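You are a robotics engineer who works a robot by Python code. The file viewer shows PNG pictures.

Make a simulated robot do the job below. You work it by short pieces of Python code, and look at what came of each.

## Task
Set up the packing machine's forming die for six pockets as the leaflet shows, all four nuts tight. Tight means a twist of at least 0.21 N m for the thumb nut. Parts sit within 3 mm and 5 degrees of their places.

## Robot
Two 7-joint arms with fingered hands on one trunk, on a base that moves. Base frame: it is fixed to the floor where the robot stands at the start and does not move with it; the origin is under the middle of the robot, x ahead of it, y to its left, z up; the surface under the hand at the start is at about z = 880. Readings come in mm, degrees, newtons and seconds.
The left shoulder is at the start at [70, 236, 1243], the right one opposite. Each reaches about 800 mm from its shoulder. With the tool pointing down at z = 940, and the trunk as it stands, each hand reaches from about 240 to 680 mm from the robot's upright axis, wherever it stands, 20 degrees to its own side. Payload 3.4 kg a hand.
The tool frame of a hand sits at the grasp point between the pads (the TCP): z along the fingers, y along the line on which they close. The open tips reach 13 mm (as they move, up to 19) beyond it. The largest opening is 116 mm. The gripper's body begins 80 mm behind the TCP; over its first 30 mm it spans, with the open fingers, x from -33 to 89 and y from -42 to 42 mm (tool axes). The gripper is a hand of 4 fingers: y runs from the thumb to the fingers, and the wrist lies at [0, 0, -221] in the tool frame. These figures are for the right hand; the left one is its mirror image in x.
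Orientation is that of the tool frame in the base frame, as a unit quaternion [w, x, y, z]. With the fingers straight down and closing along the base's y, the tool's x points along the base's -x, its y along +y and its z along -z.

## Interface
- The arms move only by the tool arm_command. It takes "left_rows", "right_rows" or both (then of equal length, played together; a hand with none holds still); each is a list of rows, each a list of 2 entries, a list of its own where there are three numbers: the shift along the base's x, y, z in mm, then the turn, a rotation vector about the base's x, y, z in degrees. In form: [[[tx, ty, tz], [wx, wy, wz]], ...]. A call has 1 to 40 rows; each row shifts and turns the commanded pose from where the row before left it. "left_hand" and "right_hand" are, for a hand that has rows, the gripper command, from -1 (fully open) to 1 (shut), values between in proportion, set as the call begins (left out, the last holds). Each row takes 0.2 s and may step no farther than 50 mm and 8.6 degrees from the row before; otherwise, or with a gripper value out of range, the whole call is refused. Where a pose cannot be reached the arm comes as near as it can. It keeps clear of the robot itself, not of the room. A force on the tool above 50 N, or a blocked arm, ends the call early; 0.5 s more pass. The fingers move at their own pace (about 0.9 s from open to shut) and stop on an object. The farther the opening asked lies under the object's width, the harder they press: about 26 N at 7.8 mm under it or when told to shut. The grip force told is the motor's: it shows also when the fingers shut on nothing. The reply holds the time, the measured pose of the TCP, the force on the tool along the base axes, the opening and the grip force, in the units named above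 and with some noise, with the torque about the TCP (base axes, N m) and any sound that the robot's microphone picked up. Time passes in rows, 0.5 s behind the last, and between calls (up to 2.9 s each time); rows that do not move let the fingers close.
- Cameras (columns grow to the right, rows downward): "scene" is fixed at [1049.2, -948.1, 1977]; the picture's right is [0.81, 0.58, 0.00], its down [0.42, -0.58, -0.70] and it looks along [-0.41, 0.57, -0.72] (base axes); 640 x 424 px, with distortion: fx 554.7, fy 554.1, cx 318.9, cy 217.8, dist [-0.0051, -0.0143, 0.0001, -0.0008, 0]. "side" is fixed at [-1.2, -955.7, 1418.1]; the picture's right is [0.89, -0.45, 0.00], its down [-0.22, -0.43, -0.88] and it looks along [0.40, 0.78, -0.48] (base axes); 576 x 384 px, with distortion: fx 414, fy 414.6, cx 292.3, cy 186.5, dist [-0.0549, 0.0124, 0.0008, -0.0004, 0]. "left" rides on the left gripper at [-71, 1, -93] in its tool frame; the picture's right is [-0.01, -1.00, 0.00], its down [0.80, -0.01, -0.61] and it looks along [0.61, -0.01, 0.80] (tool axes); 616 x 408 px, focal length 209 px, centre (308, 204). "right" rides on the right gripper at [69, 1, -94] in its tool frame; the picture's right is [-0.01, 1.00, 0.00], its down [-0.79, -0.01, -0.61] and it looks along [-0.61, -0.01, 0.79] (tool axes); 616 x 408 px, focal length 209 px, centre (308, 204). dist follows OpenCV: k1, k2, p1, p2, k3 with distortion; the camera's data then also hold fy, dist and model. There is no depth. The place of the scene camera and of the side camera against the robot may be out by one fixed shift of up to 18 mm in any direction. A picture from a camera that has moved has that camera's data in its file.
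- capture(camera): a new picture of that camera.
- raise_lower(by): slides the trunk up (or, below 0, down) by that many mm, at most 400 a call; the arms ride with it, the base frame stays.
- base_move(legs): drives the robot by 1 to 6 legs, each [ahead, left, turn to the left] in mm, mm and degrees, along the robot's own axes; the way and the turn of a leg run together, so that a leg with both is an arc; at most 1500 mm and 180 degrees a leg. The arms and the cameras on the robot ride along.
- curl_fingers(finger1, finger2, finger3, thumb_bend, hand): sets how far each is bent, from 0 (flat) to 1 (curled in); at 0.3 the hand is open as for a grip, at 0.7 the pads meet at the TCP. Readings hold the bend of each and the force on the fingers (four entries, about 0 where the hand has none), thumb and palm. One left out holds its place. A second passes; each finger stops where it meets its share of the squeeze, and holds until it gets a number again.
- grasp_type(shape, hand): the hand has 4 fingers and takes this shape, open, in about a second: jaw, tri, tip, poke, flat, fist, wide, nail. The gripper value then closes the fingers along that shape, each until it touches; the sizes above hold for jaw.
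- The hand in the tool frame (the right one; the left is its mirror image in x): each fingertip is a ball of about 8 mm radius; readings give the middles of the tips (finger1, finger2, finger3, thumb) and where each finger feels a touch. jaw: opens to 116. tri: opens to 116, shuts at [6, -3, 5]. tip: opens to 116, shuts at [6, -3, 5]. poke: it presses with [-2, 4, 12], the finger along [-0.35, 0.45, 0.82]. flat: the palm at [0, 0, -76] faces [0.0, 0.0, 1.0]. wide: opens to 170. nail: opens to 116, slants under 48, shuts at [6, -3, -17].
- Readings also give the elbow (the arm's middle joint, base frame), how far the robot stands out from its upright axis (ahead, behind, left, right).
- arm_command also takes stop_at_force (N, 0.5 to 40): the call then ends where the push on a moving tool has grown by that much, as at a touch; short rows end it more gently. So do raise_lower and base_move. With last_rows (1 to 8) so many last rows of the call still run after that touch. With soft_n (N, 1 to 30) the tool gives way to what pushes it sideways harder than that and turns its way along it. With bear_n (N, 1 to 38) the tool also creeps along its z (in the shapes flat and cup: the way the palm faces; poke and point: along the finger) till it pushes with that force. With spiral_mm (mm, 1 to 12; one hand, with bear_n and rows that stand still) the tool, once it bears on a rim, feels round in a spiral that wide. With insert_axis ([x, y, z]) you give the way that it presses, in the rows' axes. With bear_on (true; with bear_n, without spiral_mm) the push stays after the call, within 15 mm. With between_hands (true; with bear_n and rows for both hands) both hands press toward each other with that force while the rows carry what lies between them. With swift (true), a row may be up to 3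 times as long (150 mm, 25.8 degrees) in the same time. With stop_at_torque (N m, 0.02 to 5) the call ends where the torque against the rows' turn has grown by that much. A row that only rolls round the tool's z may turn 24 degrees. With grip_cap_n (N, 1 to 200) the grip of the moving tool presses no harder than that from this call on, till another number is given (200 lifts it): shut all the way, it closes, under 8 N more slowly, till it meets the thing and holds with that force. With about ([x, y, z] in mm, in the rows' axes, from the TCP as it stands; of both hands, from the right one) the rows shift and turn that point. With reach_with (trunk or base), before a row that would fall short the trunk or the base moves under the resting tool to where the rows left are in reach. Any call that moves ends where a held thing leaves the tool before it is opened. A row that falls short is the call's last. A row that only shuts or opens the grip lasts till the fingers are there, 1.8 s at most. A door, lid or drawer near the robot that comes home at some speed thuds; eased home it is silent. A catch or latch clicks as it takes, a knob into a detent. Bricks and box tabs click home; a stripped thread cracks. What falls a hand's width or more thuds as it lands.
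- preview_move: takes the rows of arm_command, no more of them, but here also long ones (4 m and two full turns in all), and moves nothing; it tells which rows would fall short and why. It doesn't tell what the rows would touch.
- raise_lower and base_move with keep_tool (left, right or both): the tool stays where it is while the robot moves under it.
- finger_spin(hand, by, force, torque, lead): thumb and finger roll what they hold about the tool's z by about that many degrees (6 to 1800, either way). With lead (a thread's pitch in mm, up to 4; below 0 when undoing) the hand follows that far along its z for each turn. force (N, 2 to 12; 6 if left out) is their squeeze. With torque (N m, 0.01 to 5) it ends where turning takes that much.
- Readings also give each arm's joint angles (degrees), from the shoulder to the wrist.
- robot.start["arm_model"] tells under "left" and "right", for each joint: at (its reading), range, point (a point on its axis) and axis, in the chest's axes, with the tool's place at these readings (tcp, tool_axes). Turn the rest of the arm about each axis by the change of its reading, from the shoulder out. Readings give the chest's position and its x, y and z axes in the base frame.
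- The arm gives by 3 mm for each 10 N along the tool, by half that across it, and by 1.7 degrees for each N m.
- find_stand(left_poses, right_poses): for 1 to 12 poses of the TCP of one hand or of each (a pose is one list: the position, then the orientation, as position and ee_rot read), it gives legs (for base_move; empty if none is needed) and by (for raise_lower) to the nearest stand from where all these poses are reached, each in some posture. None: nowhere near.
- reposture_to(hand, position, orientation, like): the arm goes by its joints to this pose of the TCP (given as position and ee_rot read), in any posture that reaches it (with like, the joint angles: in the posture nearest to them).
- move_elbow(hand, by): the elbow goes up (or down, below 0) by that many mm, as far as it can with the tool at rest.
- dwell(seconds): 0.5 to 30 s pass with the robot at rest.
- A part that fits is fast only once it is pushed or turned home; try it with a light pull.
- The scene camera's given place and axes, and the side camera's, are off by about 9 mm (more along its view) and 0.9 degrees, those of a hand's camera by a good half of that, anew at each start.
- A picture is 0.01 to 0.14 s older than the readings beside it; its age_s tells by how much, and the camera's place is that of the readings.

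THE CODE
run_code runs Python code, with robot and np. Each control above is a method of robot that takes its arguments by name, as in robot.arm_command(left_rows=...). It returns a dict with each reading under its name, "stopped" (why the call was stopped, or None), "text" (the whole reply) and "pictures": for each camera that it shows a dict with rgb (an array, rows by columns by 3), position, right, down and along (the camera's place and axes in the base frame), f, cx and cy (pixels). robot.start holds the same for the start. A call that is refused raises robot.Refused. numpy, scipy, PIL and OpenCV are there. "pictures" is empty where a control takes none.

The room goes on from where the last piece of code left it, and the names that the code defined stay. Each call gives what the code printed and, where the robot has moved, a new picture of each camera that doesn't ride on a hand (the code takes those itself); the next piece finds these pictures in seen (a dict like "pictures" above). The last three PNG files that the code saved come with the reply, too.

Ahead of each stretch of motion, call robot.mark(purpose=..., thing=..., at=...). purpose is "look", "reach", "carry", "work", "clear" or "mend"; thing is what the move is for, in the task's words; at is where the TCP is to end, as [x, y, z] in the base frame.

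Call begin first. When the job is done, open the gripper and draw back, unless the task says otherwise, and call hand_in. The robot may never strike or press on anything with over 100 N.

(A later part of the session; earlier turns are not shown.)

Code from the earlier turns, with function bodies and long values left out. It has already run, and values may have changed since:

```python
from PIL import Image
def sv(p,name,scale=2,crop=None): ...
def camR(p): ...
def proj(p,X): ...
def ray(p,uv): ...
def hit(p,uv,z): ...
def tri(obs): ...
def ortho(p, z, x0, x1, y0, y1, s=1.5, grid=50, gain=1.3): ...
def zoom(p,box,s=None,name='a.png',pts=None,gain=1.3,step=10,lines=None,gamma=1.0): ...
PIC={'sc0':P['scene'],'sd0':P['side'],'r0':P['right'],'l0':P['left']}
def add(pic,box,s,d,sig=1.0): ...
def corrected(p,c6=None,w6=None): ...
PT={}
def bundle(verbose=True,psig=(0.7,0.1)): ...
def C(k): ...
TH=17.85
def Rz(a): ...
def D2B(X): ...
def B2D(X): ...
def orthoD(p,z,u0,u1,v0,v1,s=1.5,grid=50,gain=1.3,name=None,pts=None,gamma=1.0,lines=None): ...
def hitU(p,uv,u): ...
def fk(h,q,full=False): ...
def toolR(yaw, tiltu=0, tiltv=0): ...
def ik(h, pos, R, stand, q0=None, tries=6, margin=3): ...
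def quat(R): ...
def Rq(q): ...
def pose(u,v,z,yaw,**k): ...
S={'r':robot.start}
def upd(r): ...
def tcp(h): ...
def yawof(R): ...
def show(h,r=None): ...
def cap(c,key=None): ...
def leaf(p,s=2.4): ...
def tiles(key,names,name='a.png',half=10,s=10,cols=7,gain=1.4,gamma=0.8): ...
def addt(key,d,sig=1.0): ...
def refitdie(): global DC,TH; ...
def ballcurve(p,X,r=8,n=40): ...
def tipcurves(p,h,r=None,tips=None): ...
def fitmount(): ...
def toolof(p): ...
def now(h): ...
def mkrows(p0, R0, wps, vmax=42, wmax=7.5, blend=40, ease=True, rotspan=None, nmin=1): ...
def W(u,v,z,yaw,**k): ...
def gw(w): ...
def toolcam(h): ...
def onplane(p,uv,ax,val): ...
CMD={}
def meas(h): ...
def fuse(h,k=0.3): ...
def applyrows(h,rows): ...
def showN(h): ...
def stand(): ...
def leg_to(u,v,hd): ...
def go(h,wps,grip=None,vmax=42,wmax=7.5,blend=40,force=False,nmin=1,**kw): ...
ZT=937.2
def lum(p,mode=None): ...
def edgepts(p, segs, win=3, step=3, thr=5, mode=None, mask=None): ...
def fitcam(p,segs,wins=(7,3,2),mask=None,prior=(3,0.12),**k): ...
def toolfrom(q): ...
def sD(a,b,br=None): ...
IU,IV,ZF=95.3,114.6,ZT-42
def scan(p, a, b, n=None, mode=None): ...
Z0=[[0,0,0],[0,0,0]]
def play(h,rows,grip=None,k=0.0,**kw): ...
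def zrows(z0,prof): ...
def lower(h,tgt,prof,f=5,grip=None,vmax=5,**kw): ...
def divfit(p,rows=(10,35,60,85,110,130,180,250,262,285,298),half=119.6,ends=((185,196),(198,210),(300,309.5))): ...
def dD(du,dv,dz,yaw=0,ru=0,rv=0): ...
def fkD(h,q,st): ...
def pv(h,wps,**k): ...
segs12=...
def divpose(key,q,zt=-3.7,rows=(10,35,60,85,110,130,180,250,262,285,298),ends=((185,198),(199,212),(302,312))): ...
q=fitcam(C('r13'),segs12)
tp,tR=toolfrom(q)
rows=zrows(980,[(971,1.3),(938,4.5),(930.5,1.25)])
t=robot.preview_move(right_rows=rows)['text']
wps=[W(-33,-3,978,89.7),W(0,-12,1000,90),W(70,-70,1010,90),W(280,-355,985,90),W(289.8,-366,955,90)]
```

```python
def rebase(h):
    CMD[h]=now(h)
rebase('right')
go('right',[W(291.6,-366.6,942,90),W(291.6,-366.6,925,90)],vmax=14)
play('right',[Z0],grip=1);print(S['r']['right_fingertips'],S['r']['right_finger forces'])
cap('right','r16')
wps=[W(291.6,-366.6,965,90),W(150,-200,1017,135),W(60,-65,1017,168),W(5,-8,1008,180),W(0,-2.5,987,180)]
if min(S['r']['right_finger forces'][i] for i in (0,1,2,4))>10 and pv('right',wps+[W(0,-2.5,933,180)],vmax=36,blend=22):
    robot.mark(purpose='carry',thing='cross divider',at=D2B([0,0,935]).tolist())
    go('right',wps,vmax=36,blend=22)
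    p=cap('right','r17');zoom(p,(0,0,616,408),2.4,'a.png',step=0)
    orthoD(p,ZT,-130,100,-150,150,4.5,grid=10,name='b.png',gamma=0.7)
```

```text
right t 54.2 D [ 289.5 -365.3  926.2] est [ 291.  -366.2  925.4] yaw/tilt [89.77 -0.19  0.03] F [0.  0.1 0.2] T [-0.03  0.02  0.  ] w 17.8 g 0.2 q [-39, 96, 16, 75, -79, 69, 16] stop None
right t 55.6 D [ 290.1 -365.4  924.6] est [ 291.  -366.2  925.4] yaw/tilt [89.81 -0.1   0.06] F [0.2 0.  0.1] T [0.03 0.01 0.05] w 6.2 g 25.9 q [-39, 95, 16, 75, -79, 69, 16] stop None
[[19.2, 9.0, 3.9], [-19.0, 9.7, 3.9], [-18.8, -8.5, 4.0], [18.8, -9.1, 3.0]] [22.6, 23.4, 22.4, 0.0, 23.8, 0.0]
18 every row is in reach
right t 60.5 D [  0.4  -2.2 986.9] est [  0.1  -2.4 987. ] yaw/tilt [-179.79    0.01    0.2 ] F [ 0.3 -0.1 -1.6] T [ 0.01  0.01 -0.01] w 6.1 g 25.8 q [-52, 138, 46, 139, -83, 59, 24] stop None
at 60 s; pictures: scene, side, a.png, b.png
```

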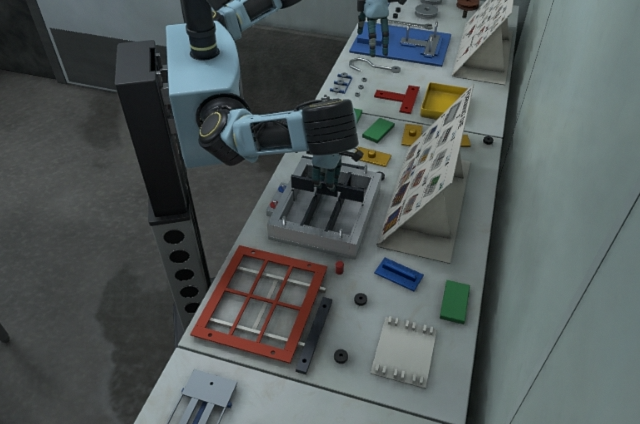

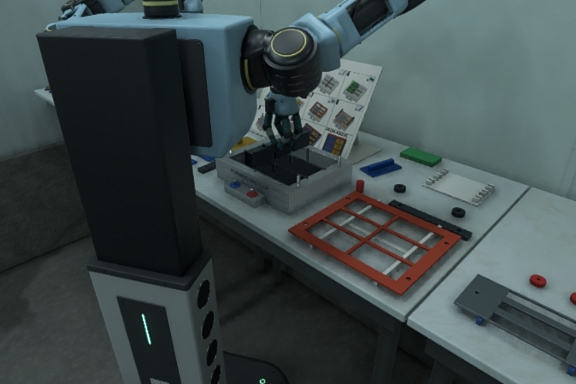

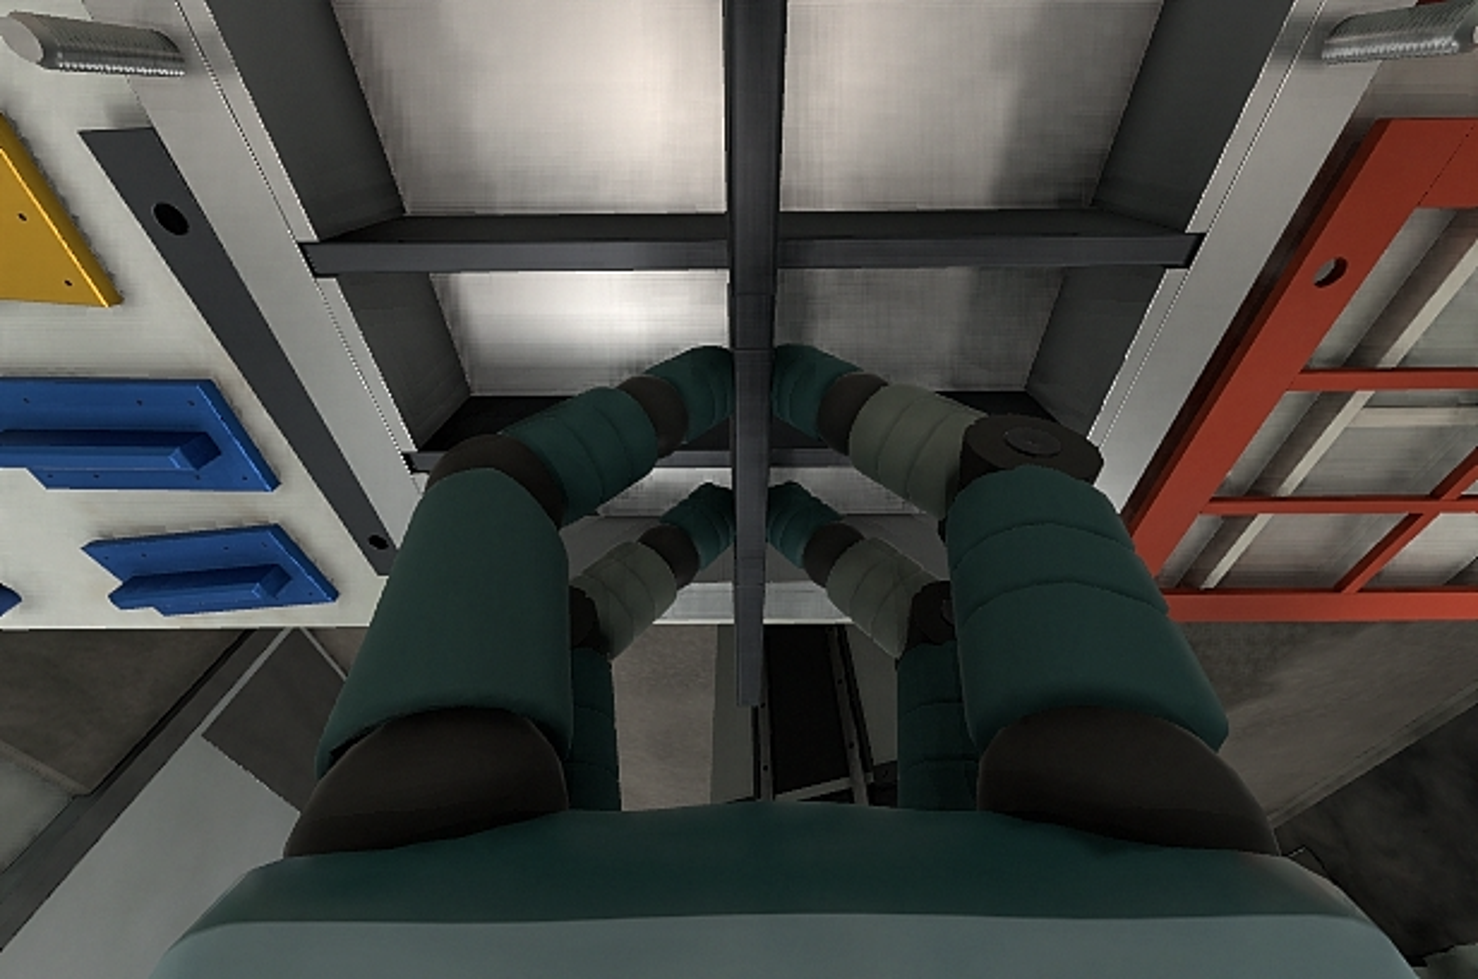

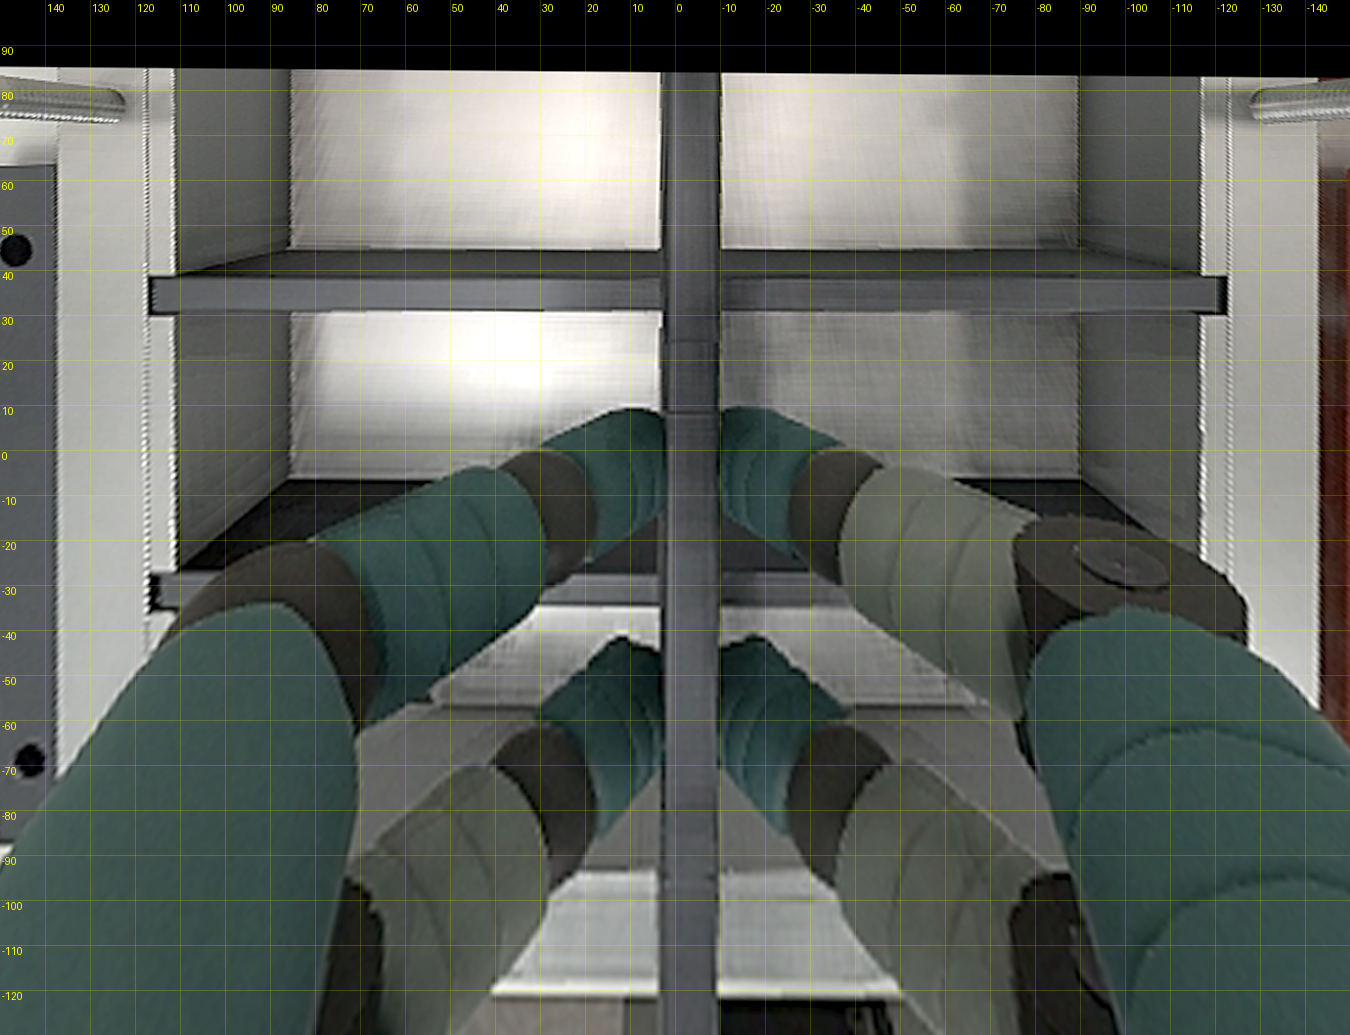

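```python
segs17=[sD((42,IV,ZT),(78,IV,ZT),(0,1,0)),sD((-22,IV,ZT),(26,IV,ZT),(0,1,0)),sD((42,-IV,ZT),(78,-IV,ZT),(0,-1,0)),sD((-22,-IV,ZT),(26,-IV,ZT),(0,-1,0)),
 sD((29.3,12,ZT-.3),(29.3,80,ZT-.3),(-1,0,0)),sD((29.3,-12,ZT-.3),(29.3,-80,ZT-.3),(-1,0,0)),sD((-IU,8,ZT),(-IU,22,ZT),(-1,0,0)),sD((-IU,-8,ZT),(-IU,-22,ZT),(-1,0,0)),
 sD((37.7,116,ZT),(37.7,119.5,ZT),(1,0,0)),sD((28.9,116,ZT),(28.9,119.5,ZT),(-1,0,0)),sD((37.7,-116,ZT),(37.7,-119.5,ZT),(1,0,0)),sD((28.9,-116,ZT),(28.9,-119.5,ZT),(-1,0,0))]
q=fitcam(C('r17'),segs17);tp,tR=toolfrom(q);print(B2D(tp).round(2),yawof(tR).round(2))
def divpose2(key,q,zt,rows=(10,35,60,75,125,135,185,250,255)):
    p=PIC[key];E,e=divfit(p,rows,ends=((116,128),(140,150),(289,299)));tc=toolcam('right');tp,tR=toolfrom(q)
    A=np.array([[onplane(tc,a,2,zt),onplane(tc,b,2,zt)] for a,b in E]);M=A.mean(1);c=np.polyfit(M[:,0],M[:,1],1)
    print('thick',(A[:,1,1]-A[:,0,1]).round(1),'res',(M[:,1]-np.polyval(c,M[:,0])).round(2),'y0',c[1].round(2),'yaw in hand',np.degrees(c[0]).round(2))
    ex=[onplane(tc,x,2,zt)[0] for x in e];print('ends',np.round(ex,2),np.round(e,1)[:,1])
    x0=(ex[0]+ex[1])/2-33.3
    for x in (x0-99.5,x0,x0+99.5): print(B2D(tp+tR@np.array([x,np.polyval(c,x),zt])).round(2),B2D(tp+tR@np.array([x,np.polyval(c,x),zt+42])).round(2))
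divpose2('r17',q,-2.0)
zoom(PIC['r17'],(290,100,335,160),14,'a.png',gamma=0.5,gain=1.5,step=5)
zoom(PIC['r17'],(290,230,335,305),12,'b.png',gamma=0.5,gain=1.5,step=5)
```

```text
cam shift (die axes) [-1.27  2.79  0.67] [ 0.01 -0.07 -0.01] res {0: (28, -0.0), 1: (22, -0.1), 2: (29, -0.1), 3: (23, 0.1), 4: (34, -0.2), 5: (29, 0.1), 6: (4, 0.2), 7: (4, -0.3), 8: (2, 0.3), 9: (2, 0.8), 10: (2, -0.3), 11: (2, -0.5)}
[ -0.78   0.63 987.53] [-179.8     0.08    0.21]
thick [8.9 8.7 8.9 8.8 8.8 8.6 6.8 8.9 8.3] res [ 0.01  0.07 -0.02 -0.1  -0.15 -0.01  0.32  0.04 -0.15] y0 -0.23 yaw in hand 0.36
ends [ 38.29  27.93 -96.78] [123. 146. 292.]
[-100.47    1.14  989.39] [-100.41    1.29  947.39]
[ -0.97   0.85 989.53] [ -0.91   1.01 947.53]
[ 98.53   0.57 989.68] [ 98.59   0.72 947.68]
at 60 s; pictures: a.png, b.png
```

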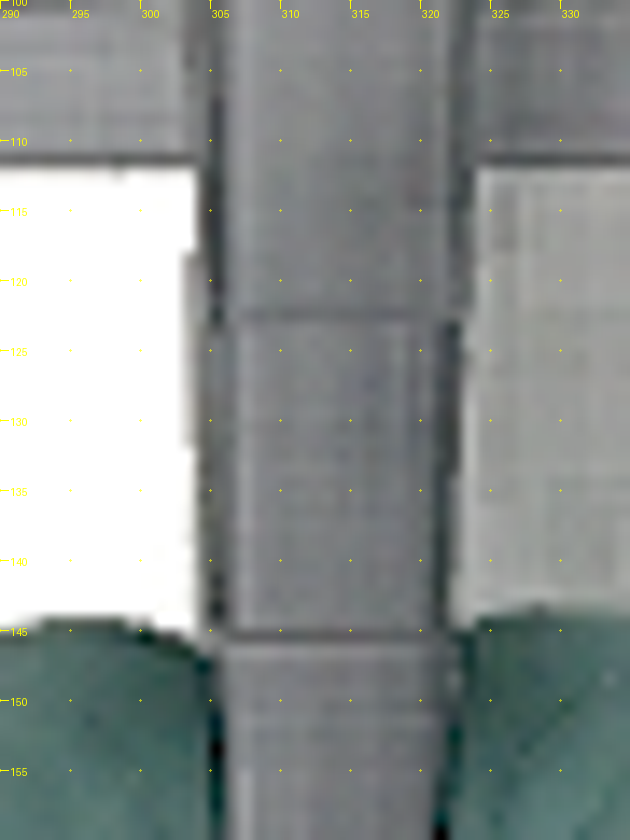

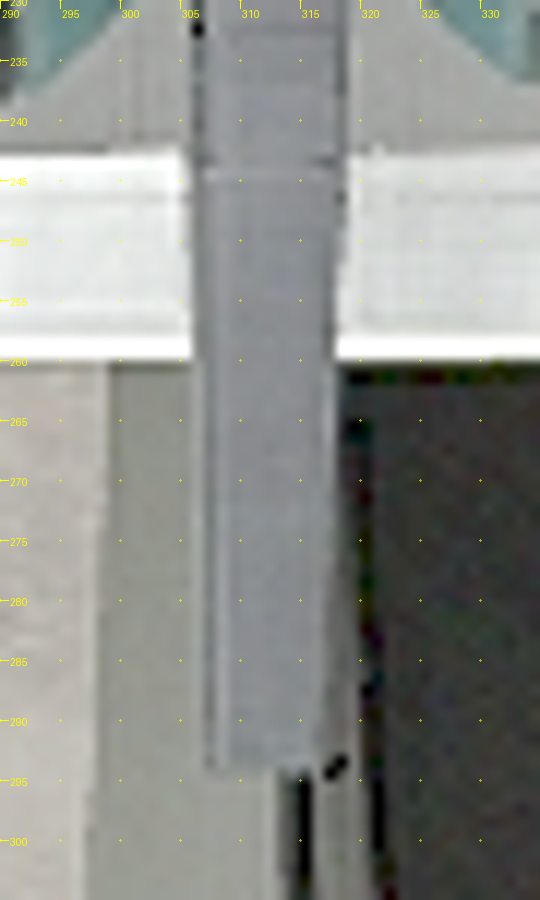

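```python
ims=[zoom(PIC[k],(292,0,338,150),7.5,None,gamma=0.55,gain=1.5,step=0) for k in ('r16','r17','r5','r13')]
im=Image.new('RGB',(sum(i.width for i in ims),ims[0].height));x=0
for i in ims: im.paste(i,(x,0));x+=i.width
im.save('a.png')
for k in ('r17','r5','r13'):
    L=lum(PIC[k]);print(k,[L[r-4:r+5,298:332].mean(0).round().astype(int).tolist() for r in (60,)])
```

```text
r17 [[149, 151, 154, 183, 31, 36, 5, 35, 40, 55, 52, 50, 47, 47, 48, 45, 44, 43, 43, 41, 40, 39, 34, 37, 41, 25, 15, 13, 133, 115, 117, 116, 117, 117]]
r5 [[64, 65, 59, 65, 75, 34, 16, 14, 25, 35, 32, 31, 34, 36, 35, 35, 36, 36, 38, 38, 38, 37, 42, 43, 43, 40, 35, 10, 127, 122, 111, 107, 108, 106]]
r13 [[64, 57, 57, 66, 16, 14, 20, 31, 28, 30, 29, 31, 30, 29, 30, 31, 31, 32, 31, 30, 33, 33, 37, 34, 30, 25, 68, 89, 79, 97, 85, 85, 86, 99]]
at 60 s; pictures: a.png
```

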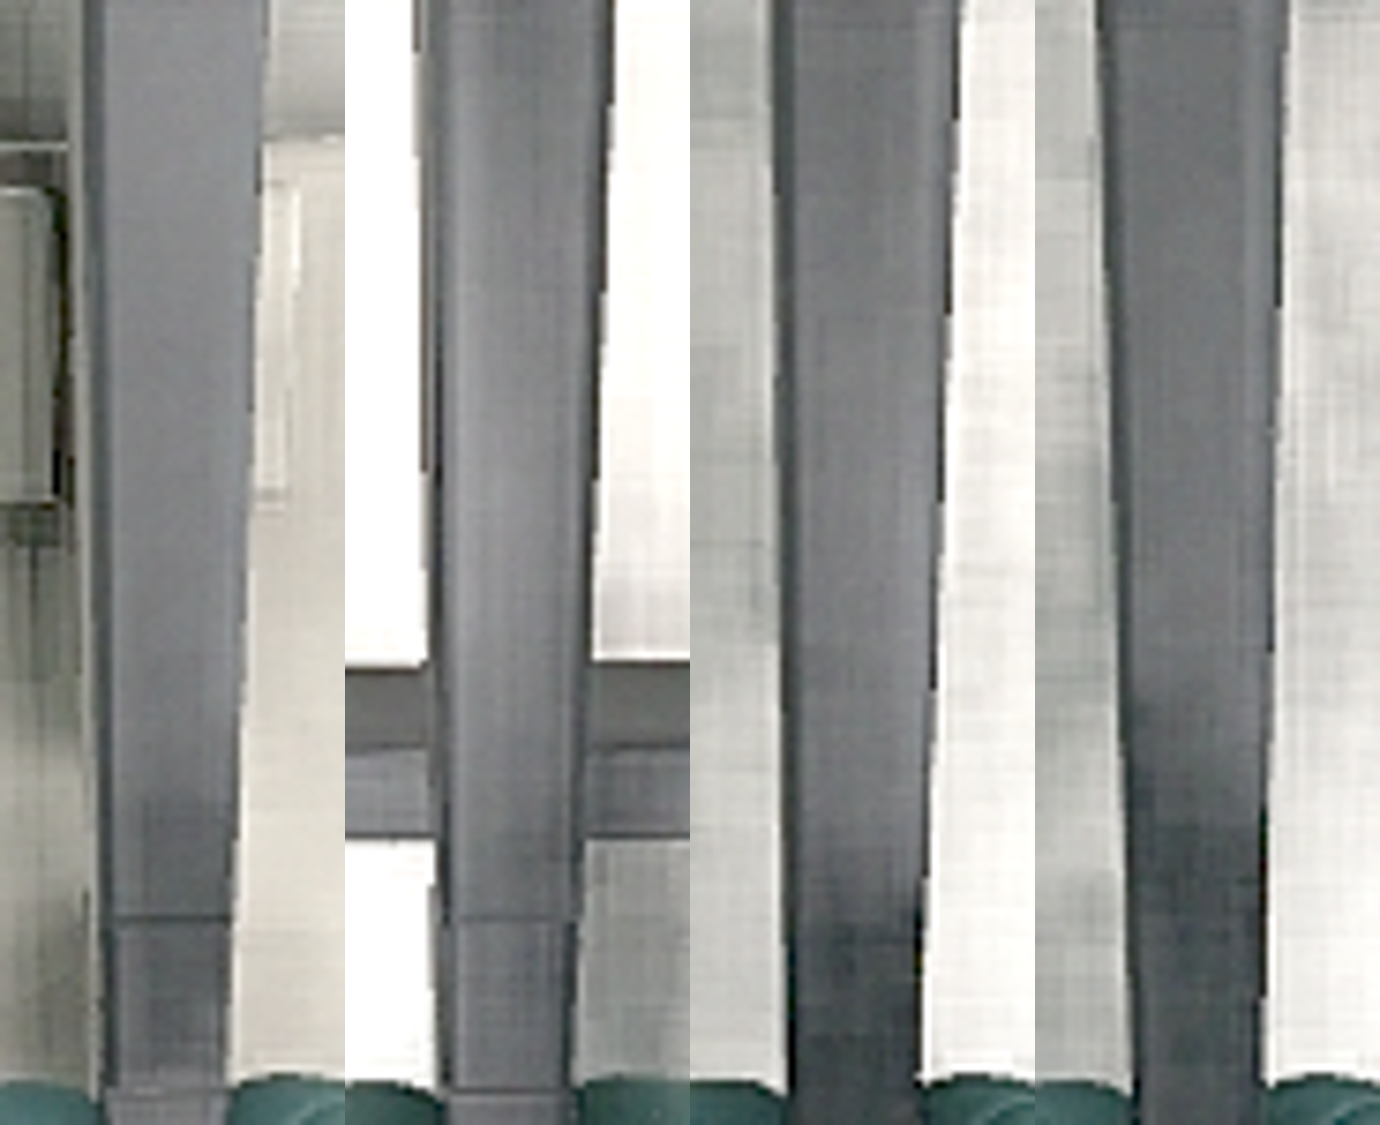

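```python
play('right',[dD(0.5,-0.45,-3,0.08),dD(0.4,-0.4,-3,0.08)])
cap('right','r18');q=fitcam(C('r18'),segs17);tp,tR=toolfrom(q);print(B2D(tp).round(2),yawof(tR).round(2))
divpose2('r18',q,-2.0,rows=(10,35,60,75,130,138,252,257))
```

```text
right t 61.2 D [  2.5  -3.3 982.2] est [  1.   -3.3 981. ] yaw/tilt [-179.68    0.09    0.15] F [ 1.1 -0.1 -1.3] T [-0.01  0.01  0.01] w 6.1 g 26.4 q [-53, 139, 45, 139, -84, 58, 24] stop None
cam shift (die axes) [-2.41  2.79 -0.34] [ 0.01  0.02 -0.08] res {0: (29, 0.1), 1: (23, -0.1), 2: (30, -0.1), 3: (23, 0.1), 4: (35, -0.2), 5: (33, 0.0), 6: (4, 0.2), 7: (4, -0.1), 8: (2, 0.2), 9: (2, 0.5), 10: (2, -0.0), 11: (2, -0.7)}
[  0.09  -0.39 981.93] [-179.76    0.07    0.16]
thick [8.9 8.7 8.9 8.8 8.8 8.6 8.4 8.4] res [ 0.01  0.08  0.   -0.08 -0.09  0.07  0.01  0.01] y0 -0.32 yaw in hand 0.43
ends [ 38.29  27.93 -96.7 ] [123. 146. 292.]
[-99.61   0.25 983.8 ] [-99.55   0.37 941.81]
[ -0.1   -0.07 983.93] [ -0.05   0.04 941.93]
[ 99.4   -0.4  984.06] [ 99.45  -0.29 942.06]
at 61 s; pictures: scene, side
```

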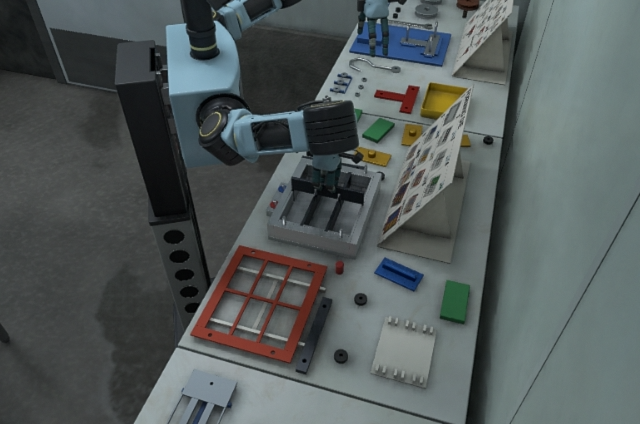

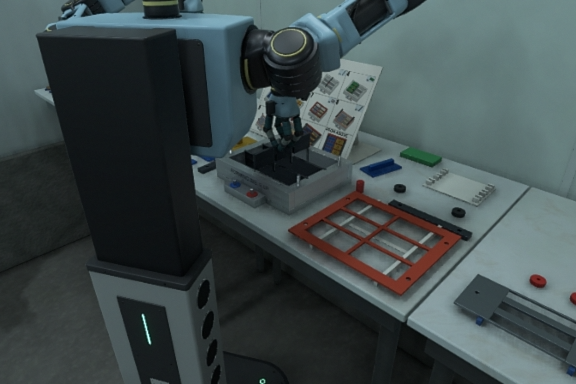

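```python
CMD['right']=(tp,tR)
rows=[dD(0,0,-1.3,0.1),dD(0,0,-1.3,0.08)]+zrows(979.3,[(972,1.3),(939,4.2),(931.5,1.25)])
t=robot.preview_move(right_rows=rows)['text'];print(t[:100])
if 'every row' in t:
    play('right',rows,stop_at_force=5)
    cap('right','r19');zoom(PIC['r19'],(0,0,616,408),2.4,'a.png',step=0)
```

```text
every row is in reach
right fingertips at the last pose, as now bent (base frame): [[448.0, -55.0, 9
right t 65.9 D [  0.9  -3.6 933.2] est [  0.1  -0.4 931.5] yaw/tilt [-179.42    0.01    0.14] F [ 0.1 -1.1  3. ] T [-0.05  0.02 -0.09] w 6.0 g 25.7 q [-60, 143, 40, 136, -94, 52, 29] stop None
at 66 s; pictures: scene, side, a.png
```

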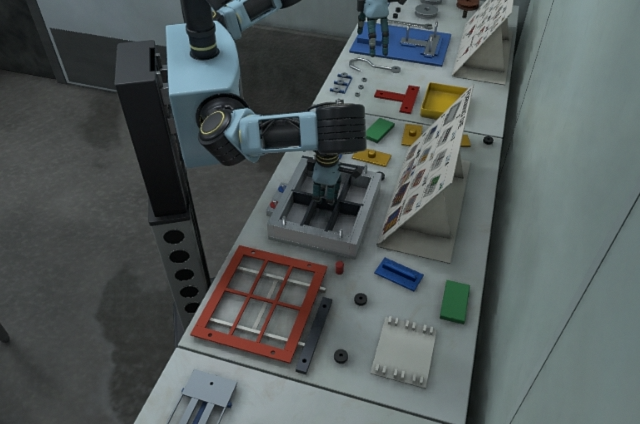

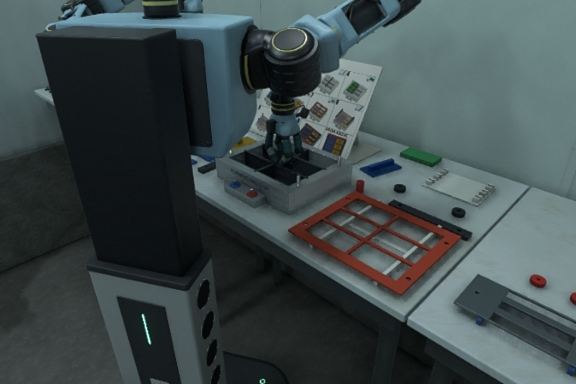

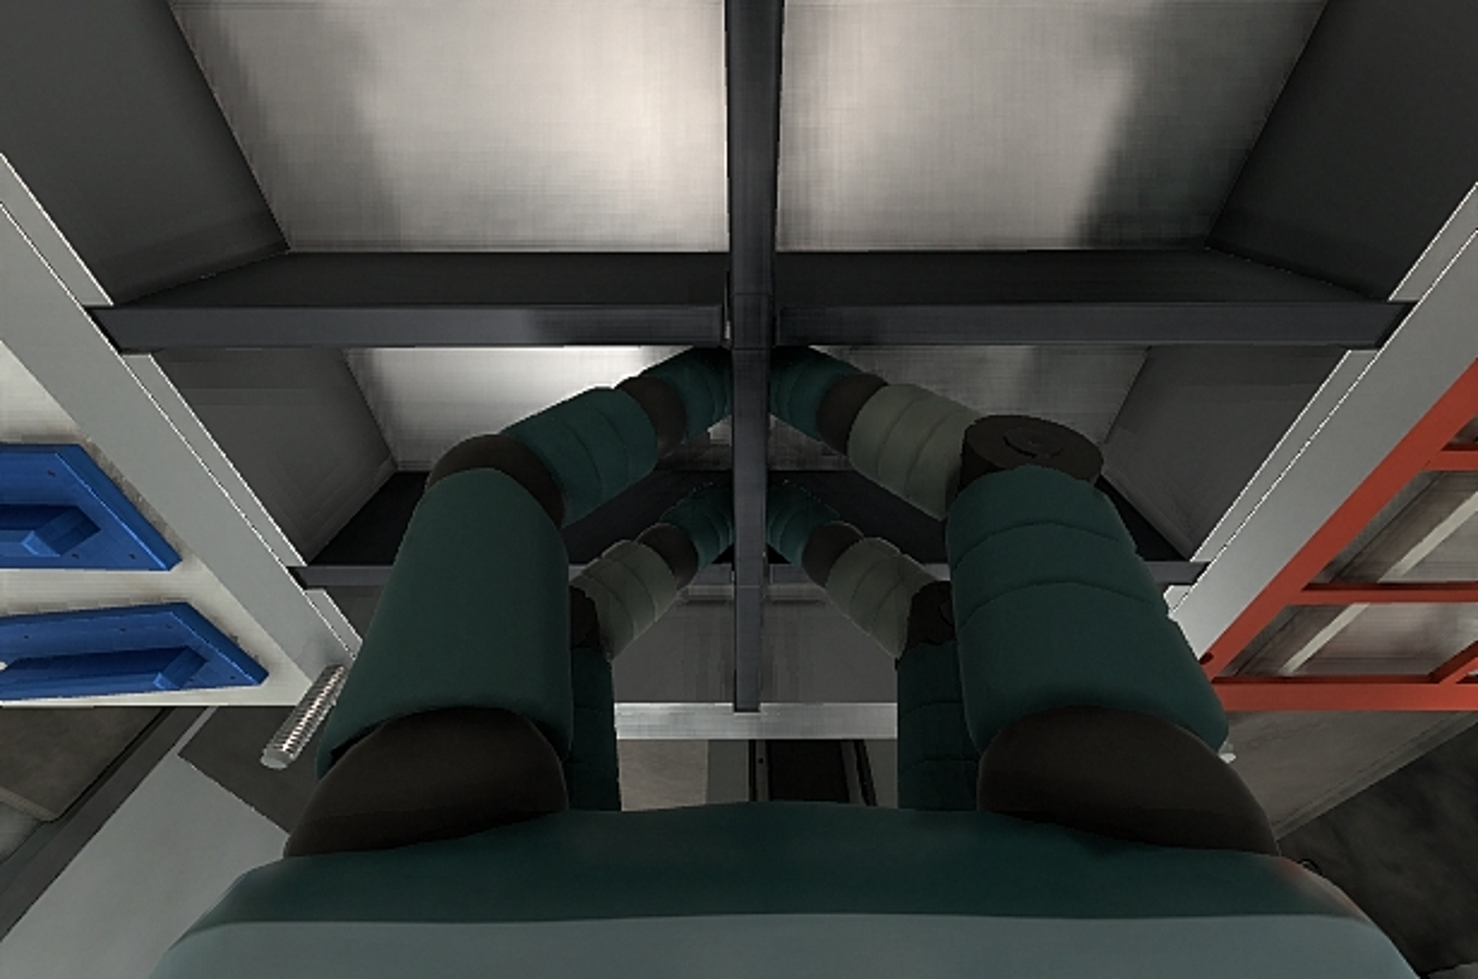

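```python
def bearing(p,uv):
    d=ray(p,uv)@Rz(TH);return B2D(p['position'])[:2],d[:2]/np.linalg.norm(d[:2])
zoom(PIC['sc0'],(440,150,640,424),4,'a.png',gamma=0.7,step=20)
zoom(PIC['r1'],(0,180,200,330),7,'b.png',gamma=0.7,step=20)
zoom(PIC['sd0'],(440,0,576,230),5,'c.png',gamma=0.7,step=20)
```

```text
at 66 s; pictures: a.png, b.png, c.png
```

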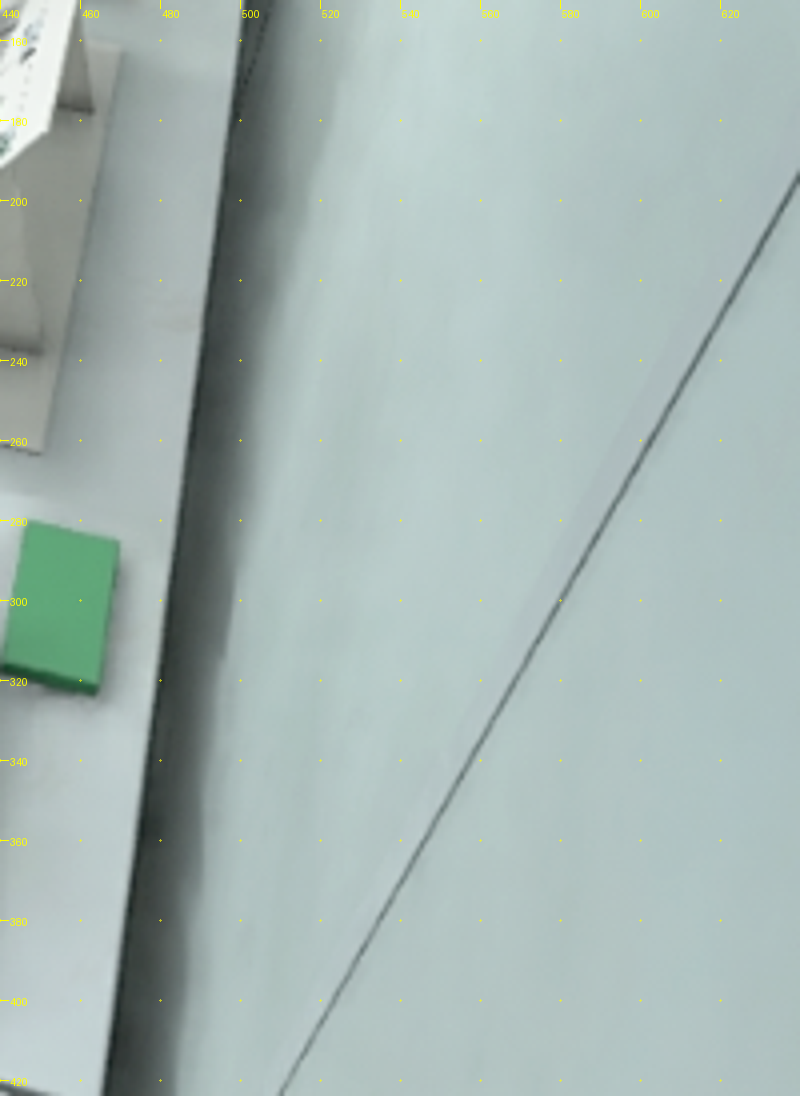

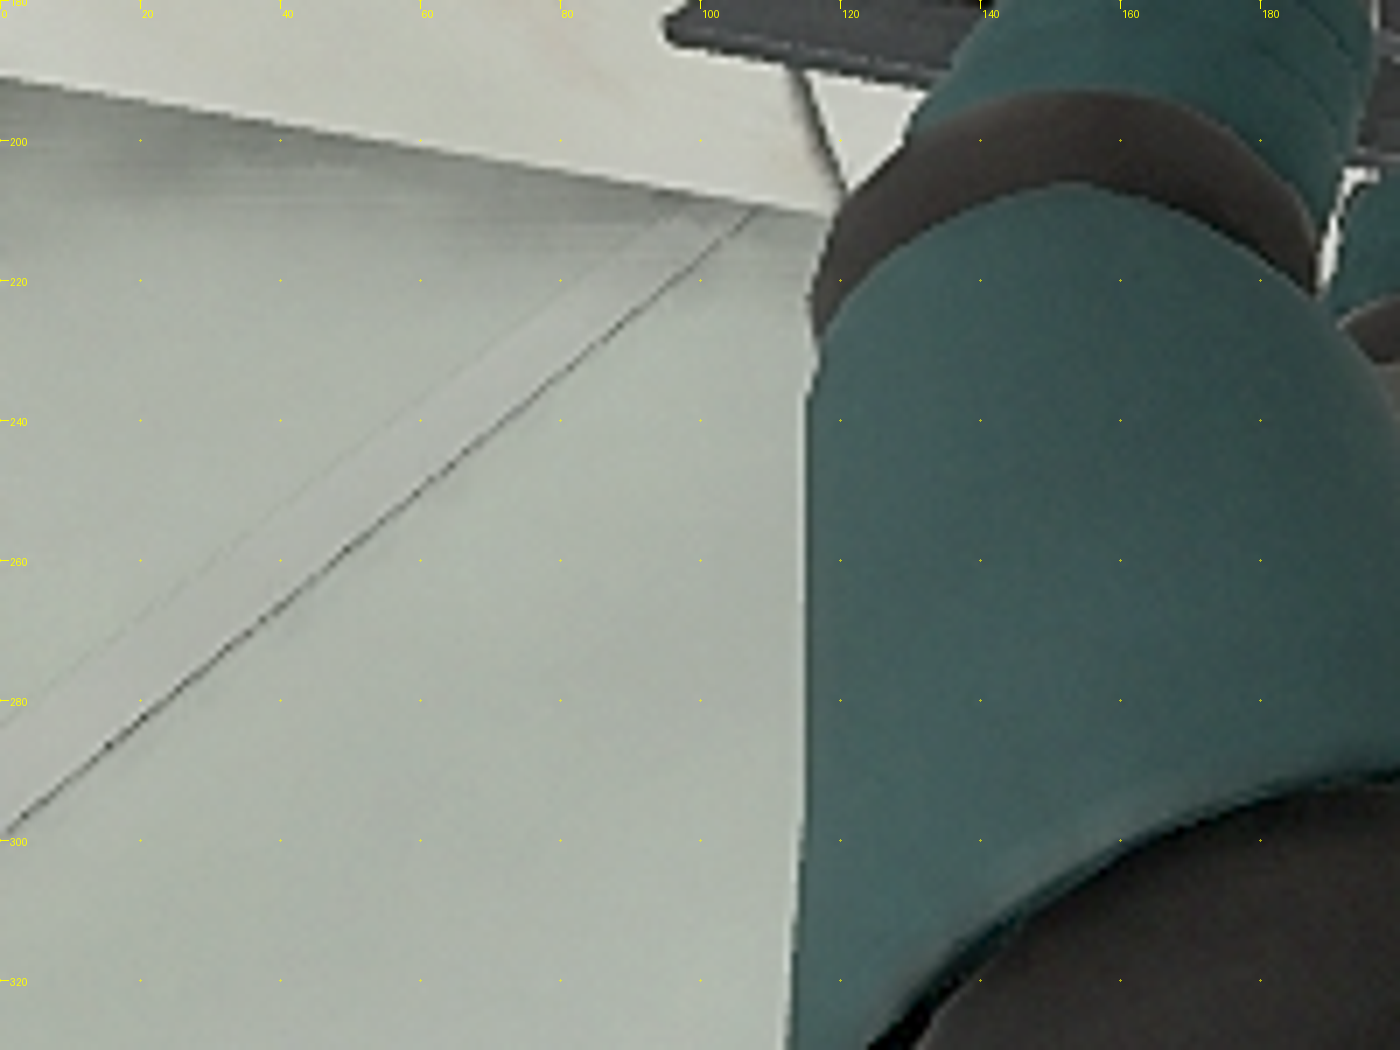

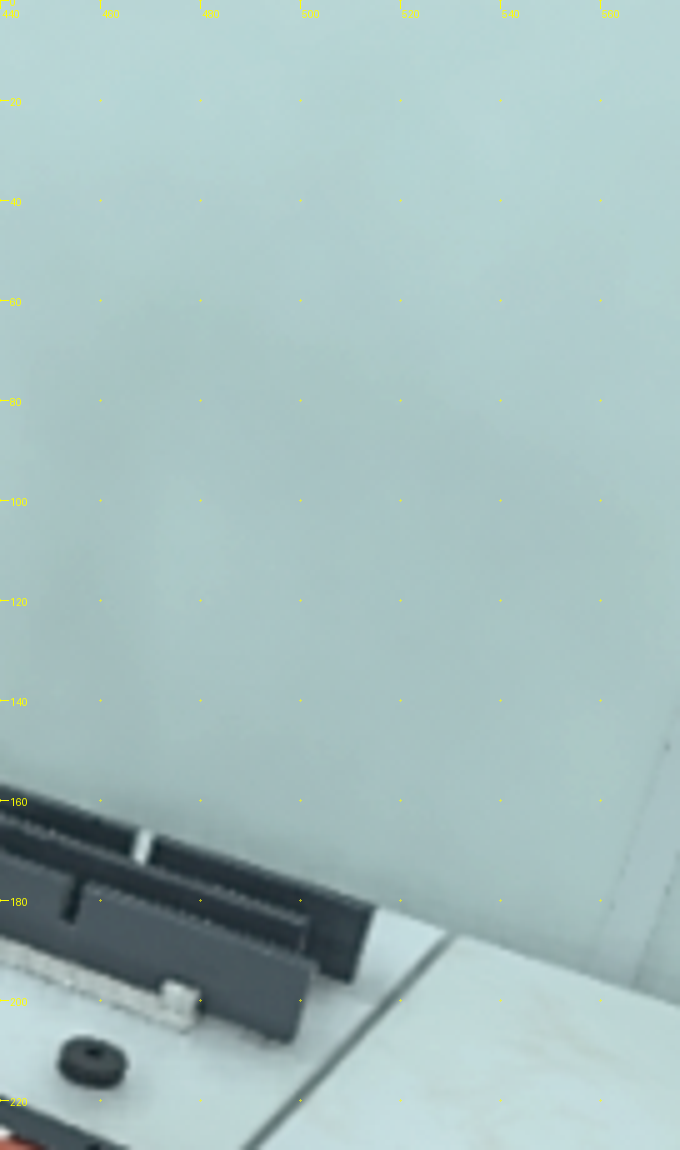

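```python
def inter(L):
    A=np.zeros((2,2));b=np.zeros(2)
    for o,d in L: M=np.eye(2)-np.outer(d,d);A+=M;b+=M@o
    return np.linalg.solve(A,b)
for a,b in (((20.5,282.7),(560,336)),((95,220.5),(620,228.5))):
    print('near edge',inter([bearing(C('r1'),(0,283.5)),bearing(C('sc0'),b)]).round(),inter([bearing(C('r1'),a),bearing(C('sc0'),b)]).round())
print(inter([bearing(C('r1'),(20.5,282.7)),bearing(C('sd0'),(564.5,174))]).round(),inter([bearing(C('r1'),(0,283.5)),bearing(C('sd0'),(573.3,178))]).round())
print('table rear',B2D(hit(C('r1'),(60,201.2),880)))
print([B2D(PT[n]).round(1) for n in ('g3FL','g3FR','g3NL')])
for ya in (90,):
  for pk in ((66,59),(0,59),(-66,59)):
    pv('right',[W(0,-3,985,180),W(150,-150,1000,135),W(378,-200,960,ya),W(379,-203,893,ya),W(379,-203,940,ya),W(300,-195,985,ya),W(120,-90,990,ya),W(*pk,975,ya),W(*pk,945,ya)],blend=25)
```

```text
near edge [ 482. -589.] [ 489. -571.]
near edge [ 482. -589.] [ 488. -572.]
[ 481. -565.] [ 479. -587.]
table rear [ 438.23909893 -620.65264871  880.        ]
[array([ 408.1, -148.5,  891.9]), array([ 408.5, -256.3,  891.9]), array([ 350.2, -148.9,  891.7])]
29 right hand would fall short: row 15 (row 15: joint 1, 2 at its end (1 is at the shoulder); short by 31.0 mm and 0.0 degrees; another posture of the arm reaches the last pose; with reach_with the robot looks for a place from which the rows are in reach)
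30 right hand would fall short: row 15, 30 (row 15: joint 1, 2 at its end (1 is at the shoulder); short by 26.0 mm and 1.0 degrees; another posture of the arm reaches the last pose; with reach_with the robot looks for a place from which the rows are in reach)
31 right hand would fall short: row 15, 29, 30 (row 15: joint 1, 2 at its end (1 is at the shoulder); short by 30.0 mm and 0.0 degrees; another posture of the arm reaches the last pose; with reach_with the robot looks for a place from which the rows are in reach)
at 66 s; pictures: scene, side
```

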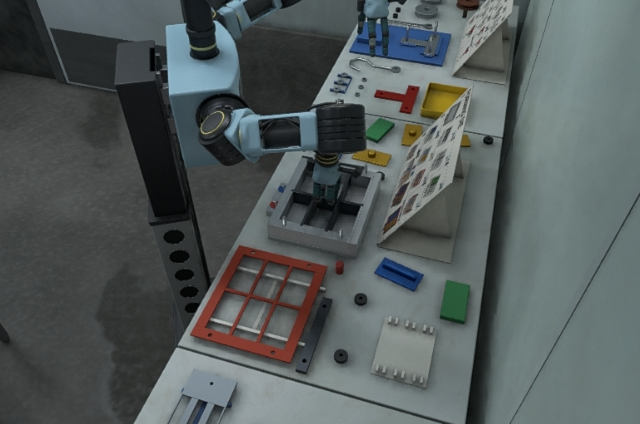

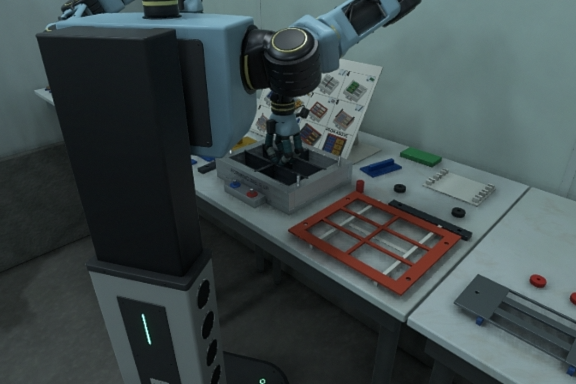

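```python
st=stand()
for dz in (0,-40,-70,-100):
    s2=(st[0],st[1],st[2],st[3]+dz)
    print(dz,str([(round(e,1),q.round().astype(int).tolist()) for e,q in [ik('right',*W(*t),s2,q0=np.array([-56,125,45,j4,-70,60,j7]),tries=1,margin=1) for t,j4,j7 in (((379,-203,893,90),45,10),((236,-157,898,76),100,50),((66,59,945,90),120,100),((66,59,918,90),120,100))]]).replace('np.float64',''))
print(S['r']['left_joint angles'],B2D(CMD['left'][0]))
```

```text
0 [((31.9), [-65, 143, 0, 65, -21, 42, 10]), ((0.0), [-62, 116, 31, 97, -81, 56, 68]), ((6.7), [-65, 146, 48, 117, -82, 56, 103]), ((18.1), [-65, 146, 43, 118, -85, 49, 103])]
-40 [((15.0), [-65, 145, 0, 58, -18, 51, 8]), ((0.0), [-56, 112, 32, 100, -81, 63, 68]), ((0.0), [-63, 145, 53, 117, -78, 63, 101]), ((1.9), [-65, 146, 50, 116, -81, 59, 102])]
-70 [((4.8), [-65, 146, 0, 53, -16, 58, 7]), ((0.0), [-52, 110, 33, 102, -81, 69, 68]), ((0.0), [-60, 143, 56, 118, -74, 67, 100]), ((0.0), [-62, 145, 53, 117, -77, 63, 101])]
-100 [((0.0), [-65, 137, 20, 50, -39, 67, 14]), ((0.0), [-47, 109, 35, 103, -80, 74, 67]), ((0.0), [-58, 142, 59, 117, -71, 71, 99]), ((0.0), [-61, 142, 57, 118, -75, 68, 100])]
[98.1, 36.1, -71.2, 79.4, -87.6, 114.2, -45.1] [  11.18431539  405.452996   1193.96194052]
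at 66 s; pictures: none, as the robot has not moved
```

```python
def rows_n(h,wps,n,blend=30):
    p,R=CMD[h];lo,hi=0.02,1.0
    for i in range(14):
        m=(lo+hi)/2
        if len(mkrows(p,R,wps,42*m,7.5*m,blend))>n: lo=m
        else: hi=m
    r=mkrows(p,R,wps,42*hi,7.5*hi,blend);return r+[Z0]*(n-len(r))
def go2(wl,wr,gl=None,gr=None,blend=30,pre=0,vmax=42,prev=False,**kw):
    n=max(len(mkrows(*CMD['left'],wl,vmax,7.5,blend)),len(mkrows(*CMD['right'],wr,vmax,7.5,blend)))
    rl,rr=[Z0]*pre+rows_n('left',wl,n,blend),[Z0]*pre+rows_n('right',wr,n,blend)
    t=robot.preview_move(left_rows=rl,right_rows=rr)['text']
    if prev: print(n,t[:500]);return
    if 'every row is in reach' not in t: raise RuntimeError('not moved: '+t)
    a=dict(left_rows=rl,right_rows=rr)
    if gl is not None:a['left_hand']=gl
    if gr is not None:a['right_hand']=gr
    r=upd(robot.arm_command(**a,**kw))
    for h,rw in(('left',rl),('right',rr)):
        applyrows(h,rw);fuse(h,1 if r['stopped'] else 0.3);showN(h)
    return r
g2c=np.mean([B2D(PT['g2'+k]) for k in('NL','NR','FL','FR')],0);d=B2D(PT['g2NL']+PT['g2FL'])-B2D(PT['g2NR']+PT['g2FR']);g2yaw=np.degrees(np.arctan2(d[1],d[0]));print(g2c,g2yaw)
CMD['right']=(D2B([0.7,-3.2,932]),now('right')[1])
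robot.mark(purpose='clear',thing='cross divider',at=D2B([0,-3,975]).tolist())
play('right',[Z0,Z0],grip=gw(17))
robot.mark(purpose='reach',thing='far green spacer',at=D2B([379,-203,894]).tolist())
go2([W(g2c[0],g2c[1],1020,g2yaw-5),W(g2c[0],g2c[1],965,g2yaw)],[W(0.7,-3.2,985,180.5),W(60,-100,1015,145),W(140,-255,1020,100)],gl=gw(72),blend=22)
qa=np.array(S['r']['right_joint angles']);st=stand()
qb=ik('right',*W(378,-203,965,90),st,q0=np.array([58,46,-47,45,-118,90,12.]),tries=1)[1];print(qb.round())
for t in np.linspace(0,1,7):
    p,R,pts=fkD('right',qa+t*(qb-qa),st);print('   ',p.round(),yawof(R).round(),'elbow',pts[3].round())
p=cap('left','l20');zoom(p,(0,0,616,408),2.4,'a.png',step=0,lines=[ballcurve(p,now('left')[0]+now('left')[1]@np.array(t)) for t in S['r']['left_fingertips']])
```

```text
[ 53.13883304 403.31297909 891.84897045] 72.70139683926664
right t 67.6 D [  1.3  -2.5 934. ] est [  0.7  -3.2 932. ] yaw/tilt [-179.18    0.01    0.11] F [ 0.1 -0.4  0.2] T [0.02 0.   0.  ] w 16.8 g 0.0 q [-60, 143, 40, 136, -94, 52, 29] stop None
left t 71.7 D [ 48.5 401.8 964.2] est [ 51.7 402.9 964.8] yaw/tilt [72.76 -0.02  0.11] F [-0.3 -0.4 -0.4] T [0.02 0.02 0.02] w 72.0 g 0.1 q [82, 33, -88, 76, -96, 86, -4] stop None
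right t 71.7 D [ 138.4 -255.8 1018.4] est [ 139.5 -255.2 1019.5] yaw/tilt [99.97  0.18 -0.07] F [0.1 0.1 0. ] T [-0.01 -0.02 -0.01] w 15.6 g 0.0 q [-39, 63, 50, 128, -103, 108, 36] stop None
[  62.   50.  -45.   49. -118.   95.   20.]
    [ 136. -256. 1021.] [100.   0.  -0.] elbow [ -86. -447. 1154.]
    [ 178. -248.  993.] [95. -2.  6.] elbow [ -64. -427. 1128.]
    [ 217. -232.  964.] [92. -4. 11.] elbow [ -36. -401. 1111.]
    [ 254. -210.  941.] [91. -5. 12.] elbow [  -3. -372. 1106.]
    [ 293. -192.  930.] [91. -5. 11.] elbow [  30. -341. 1115.]
    [ 334. -187.  936.] [91. -4.  6.] elbow [  61. -311. 1139.]
    [ 378. -203.  965.] [90.  0.  0.] elbow [  85. -285. 1175.]
at 72 s; pictures: scene, side, a.png
```

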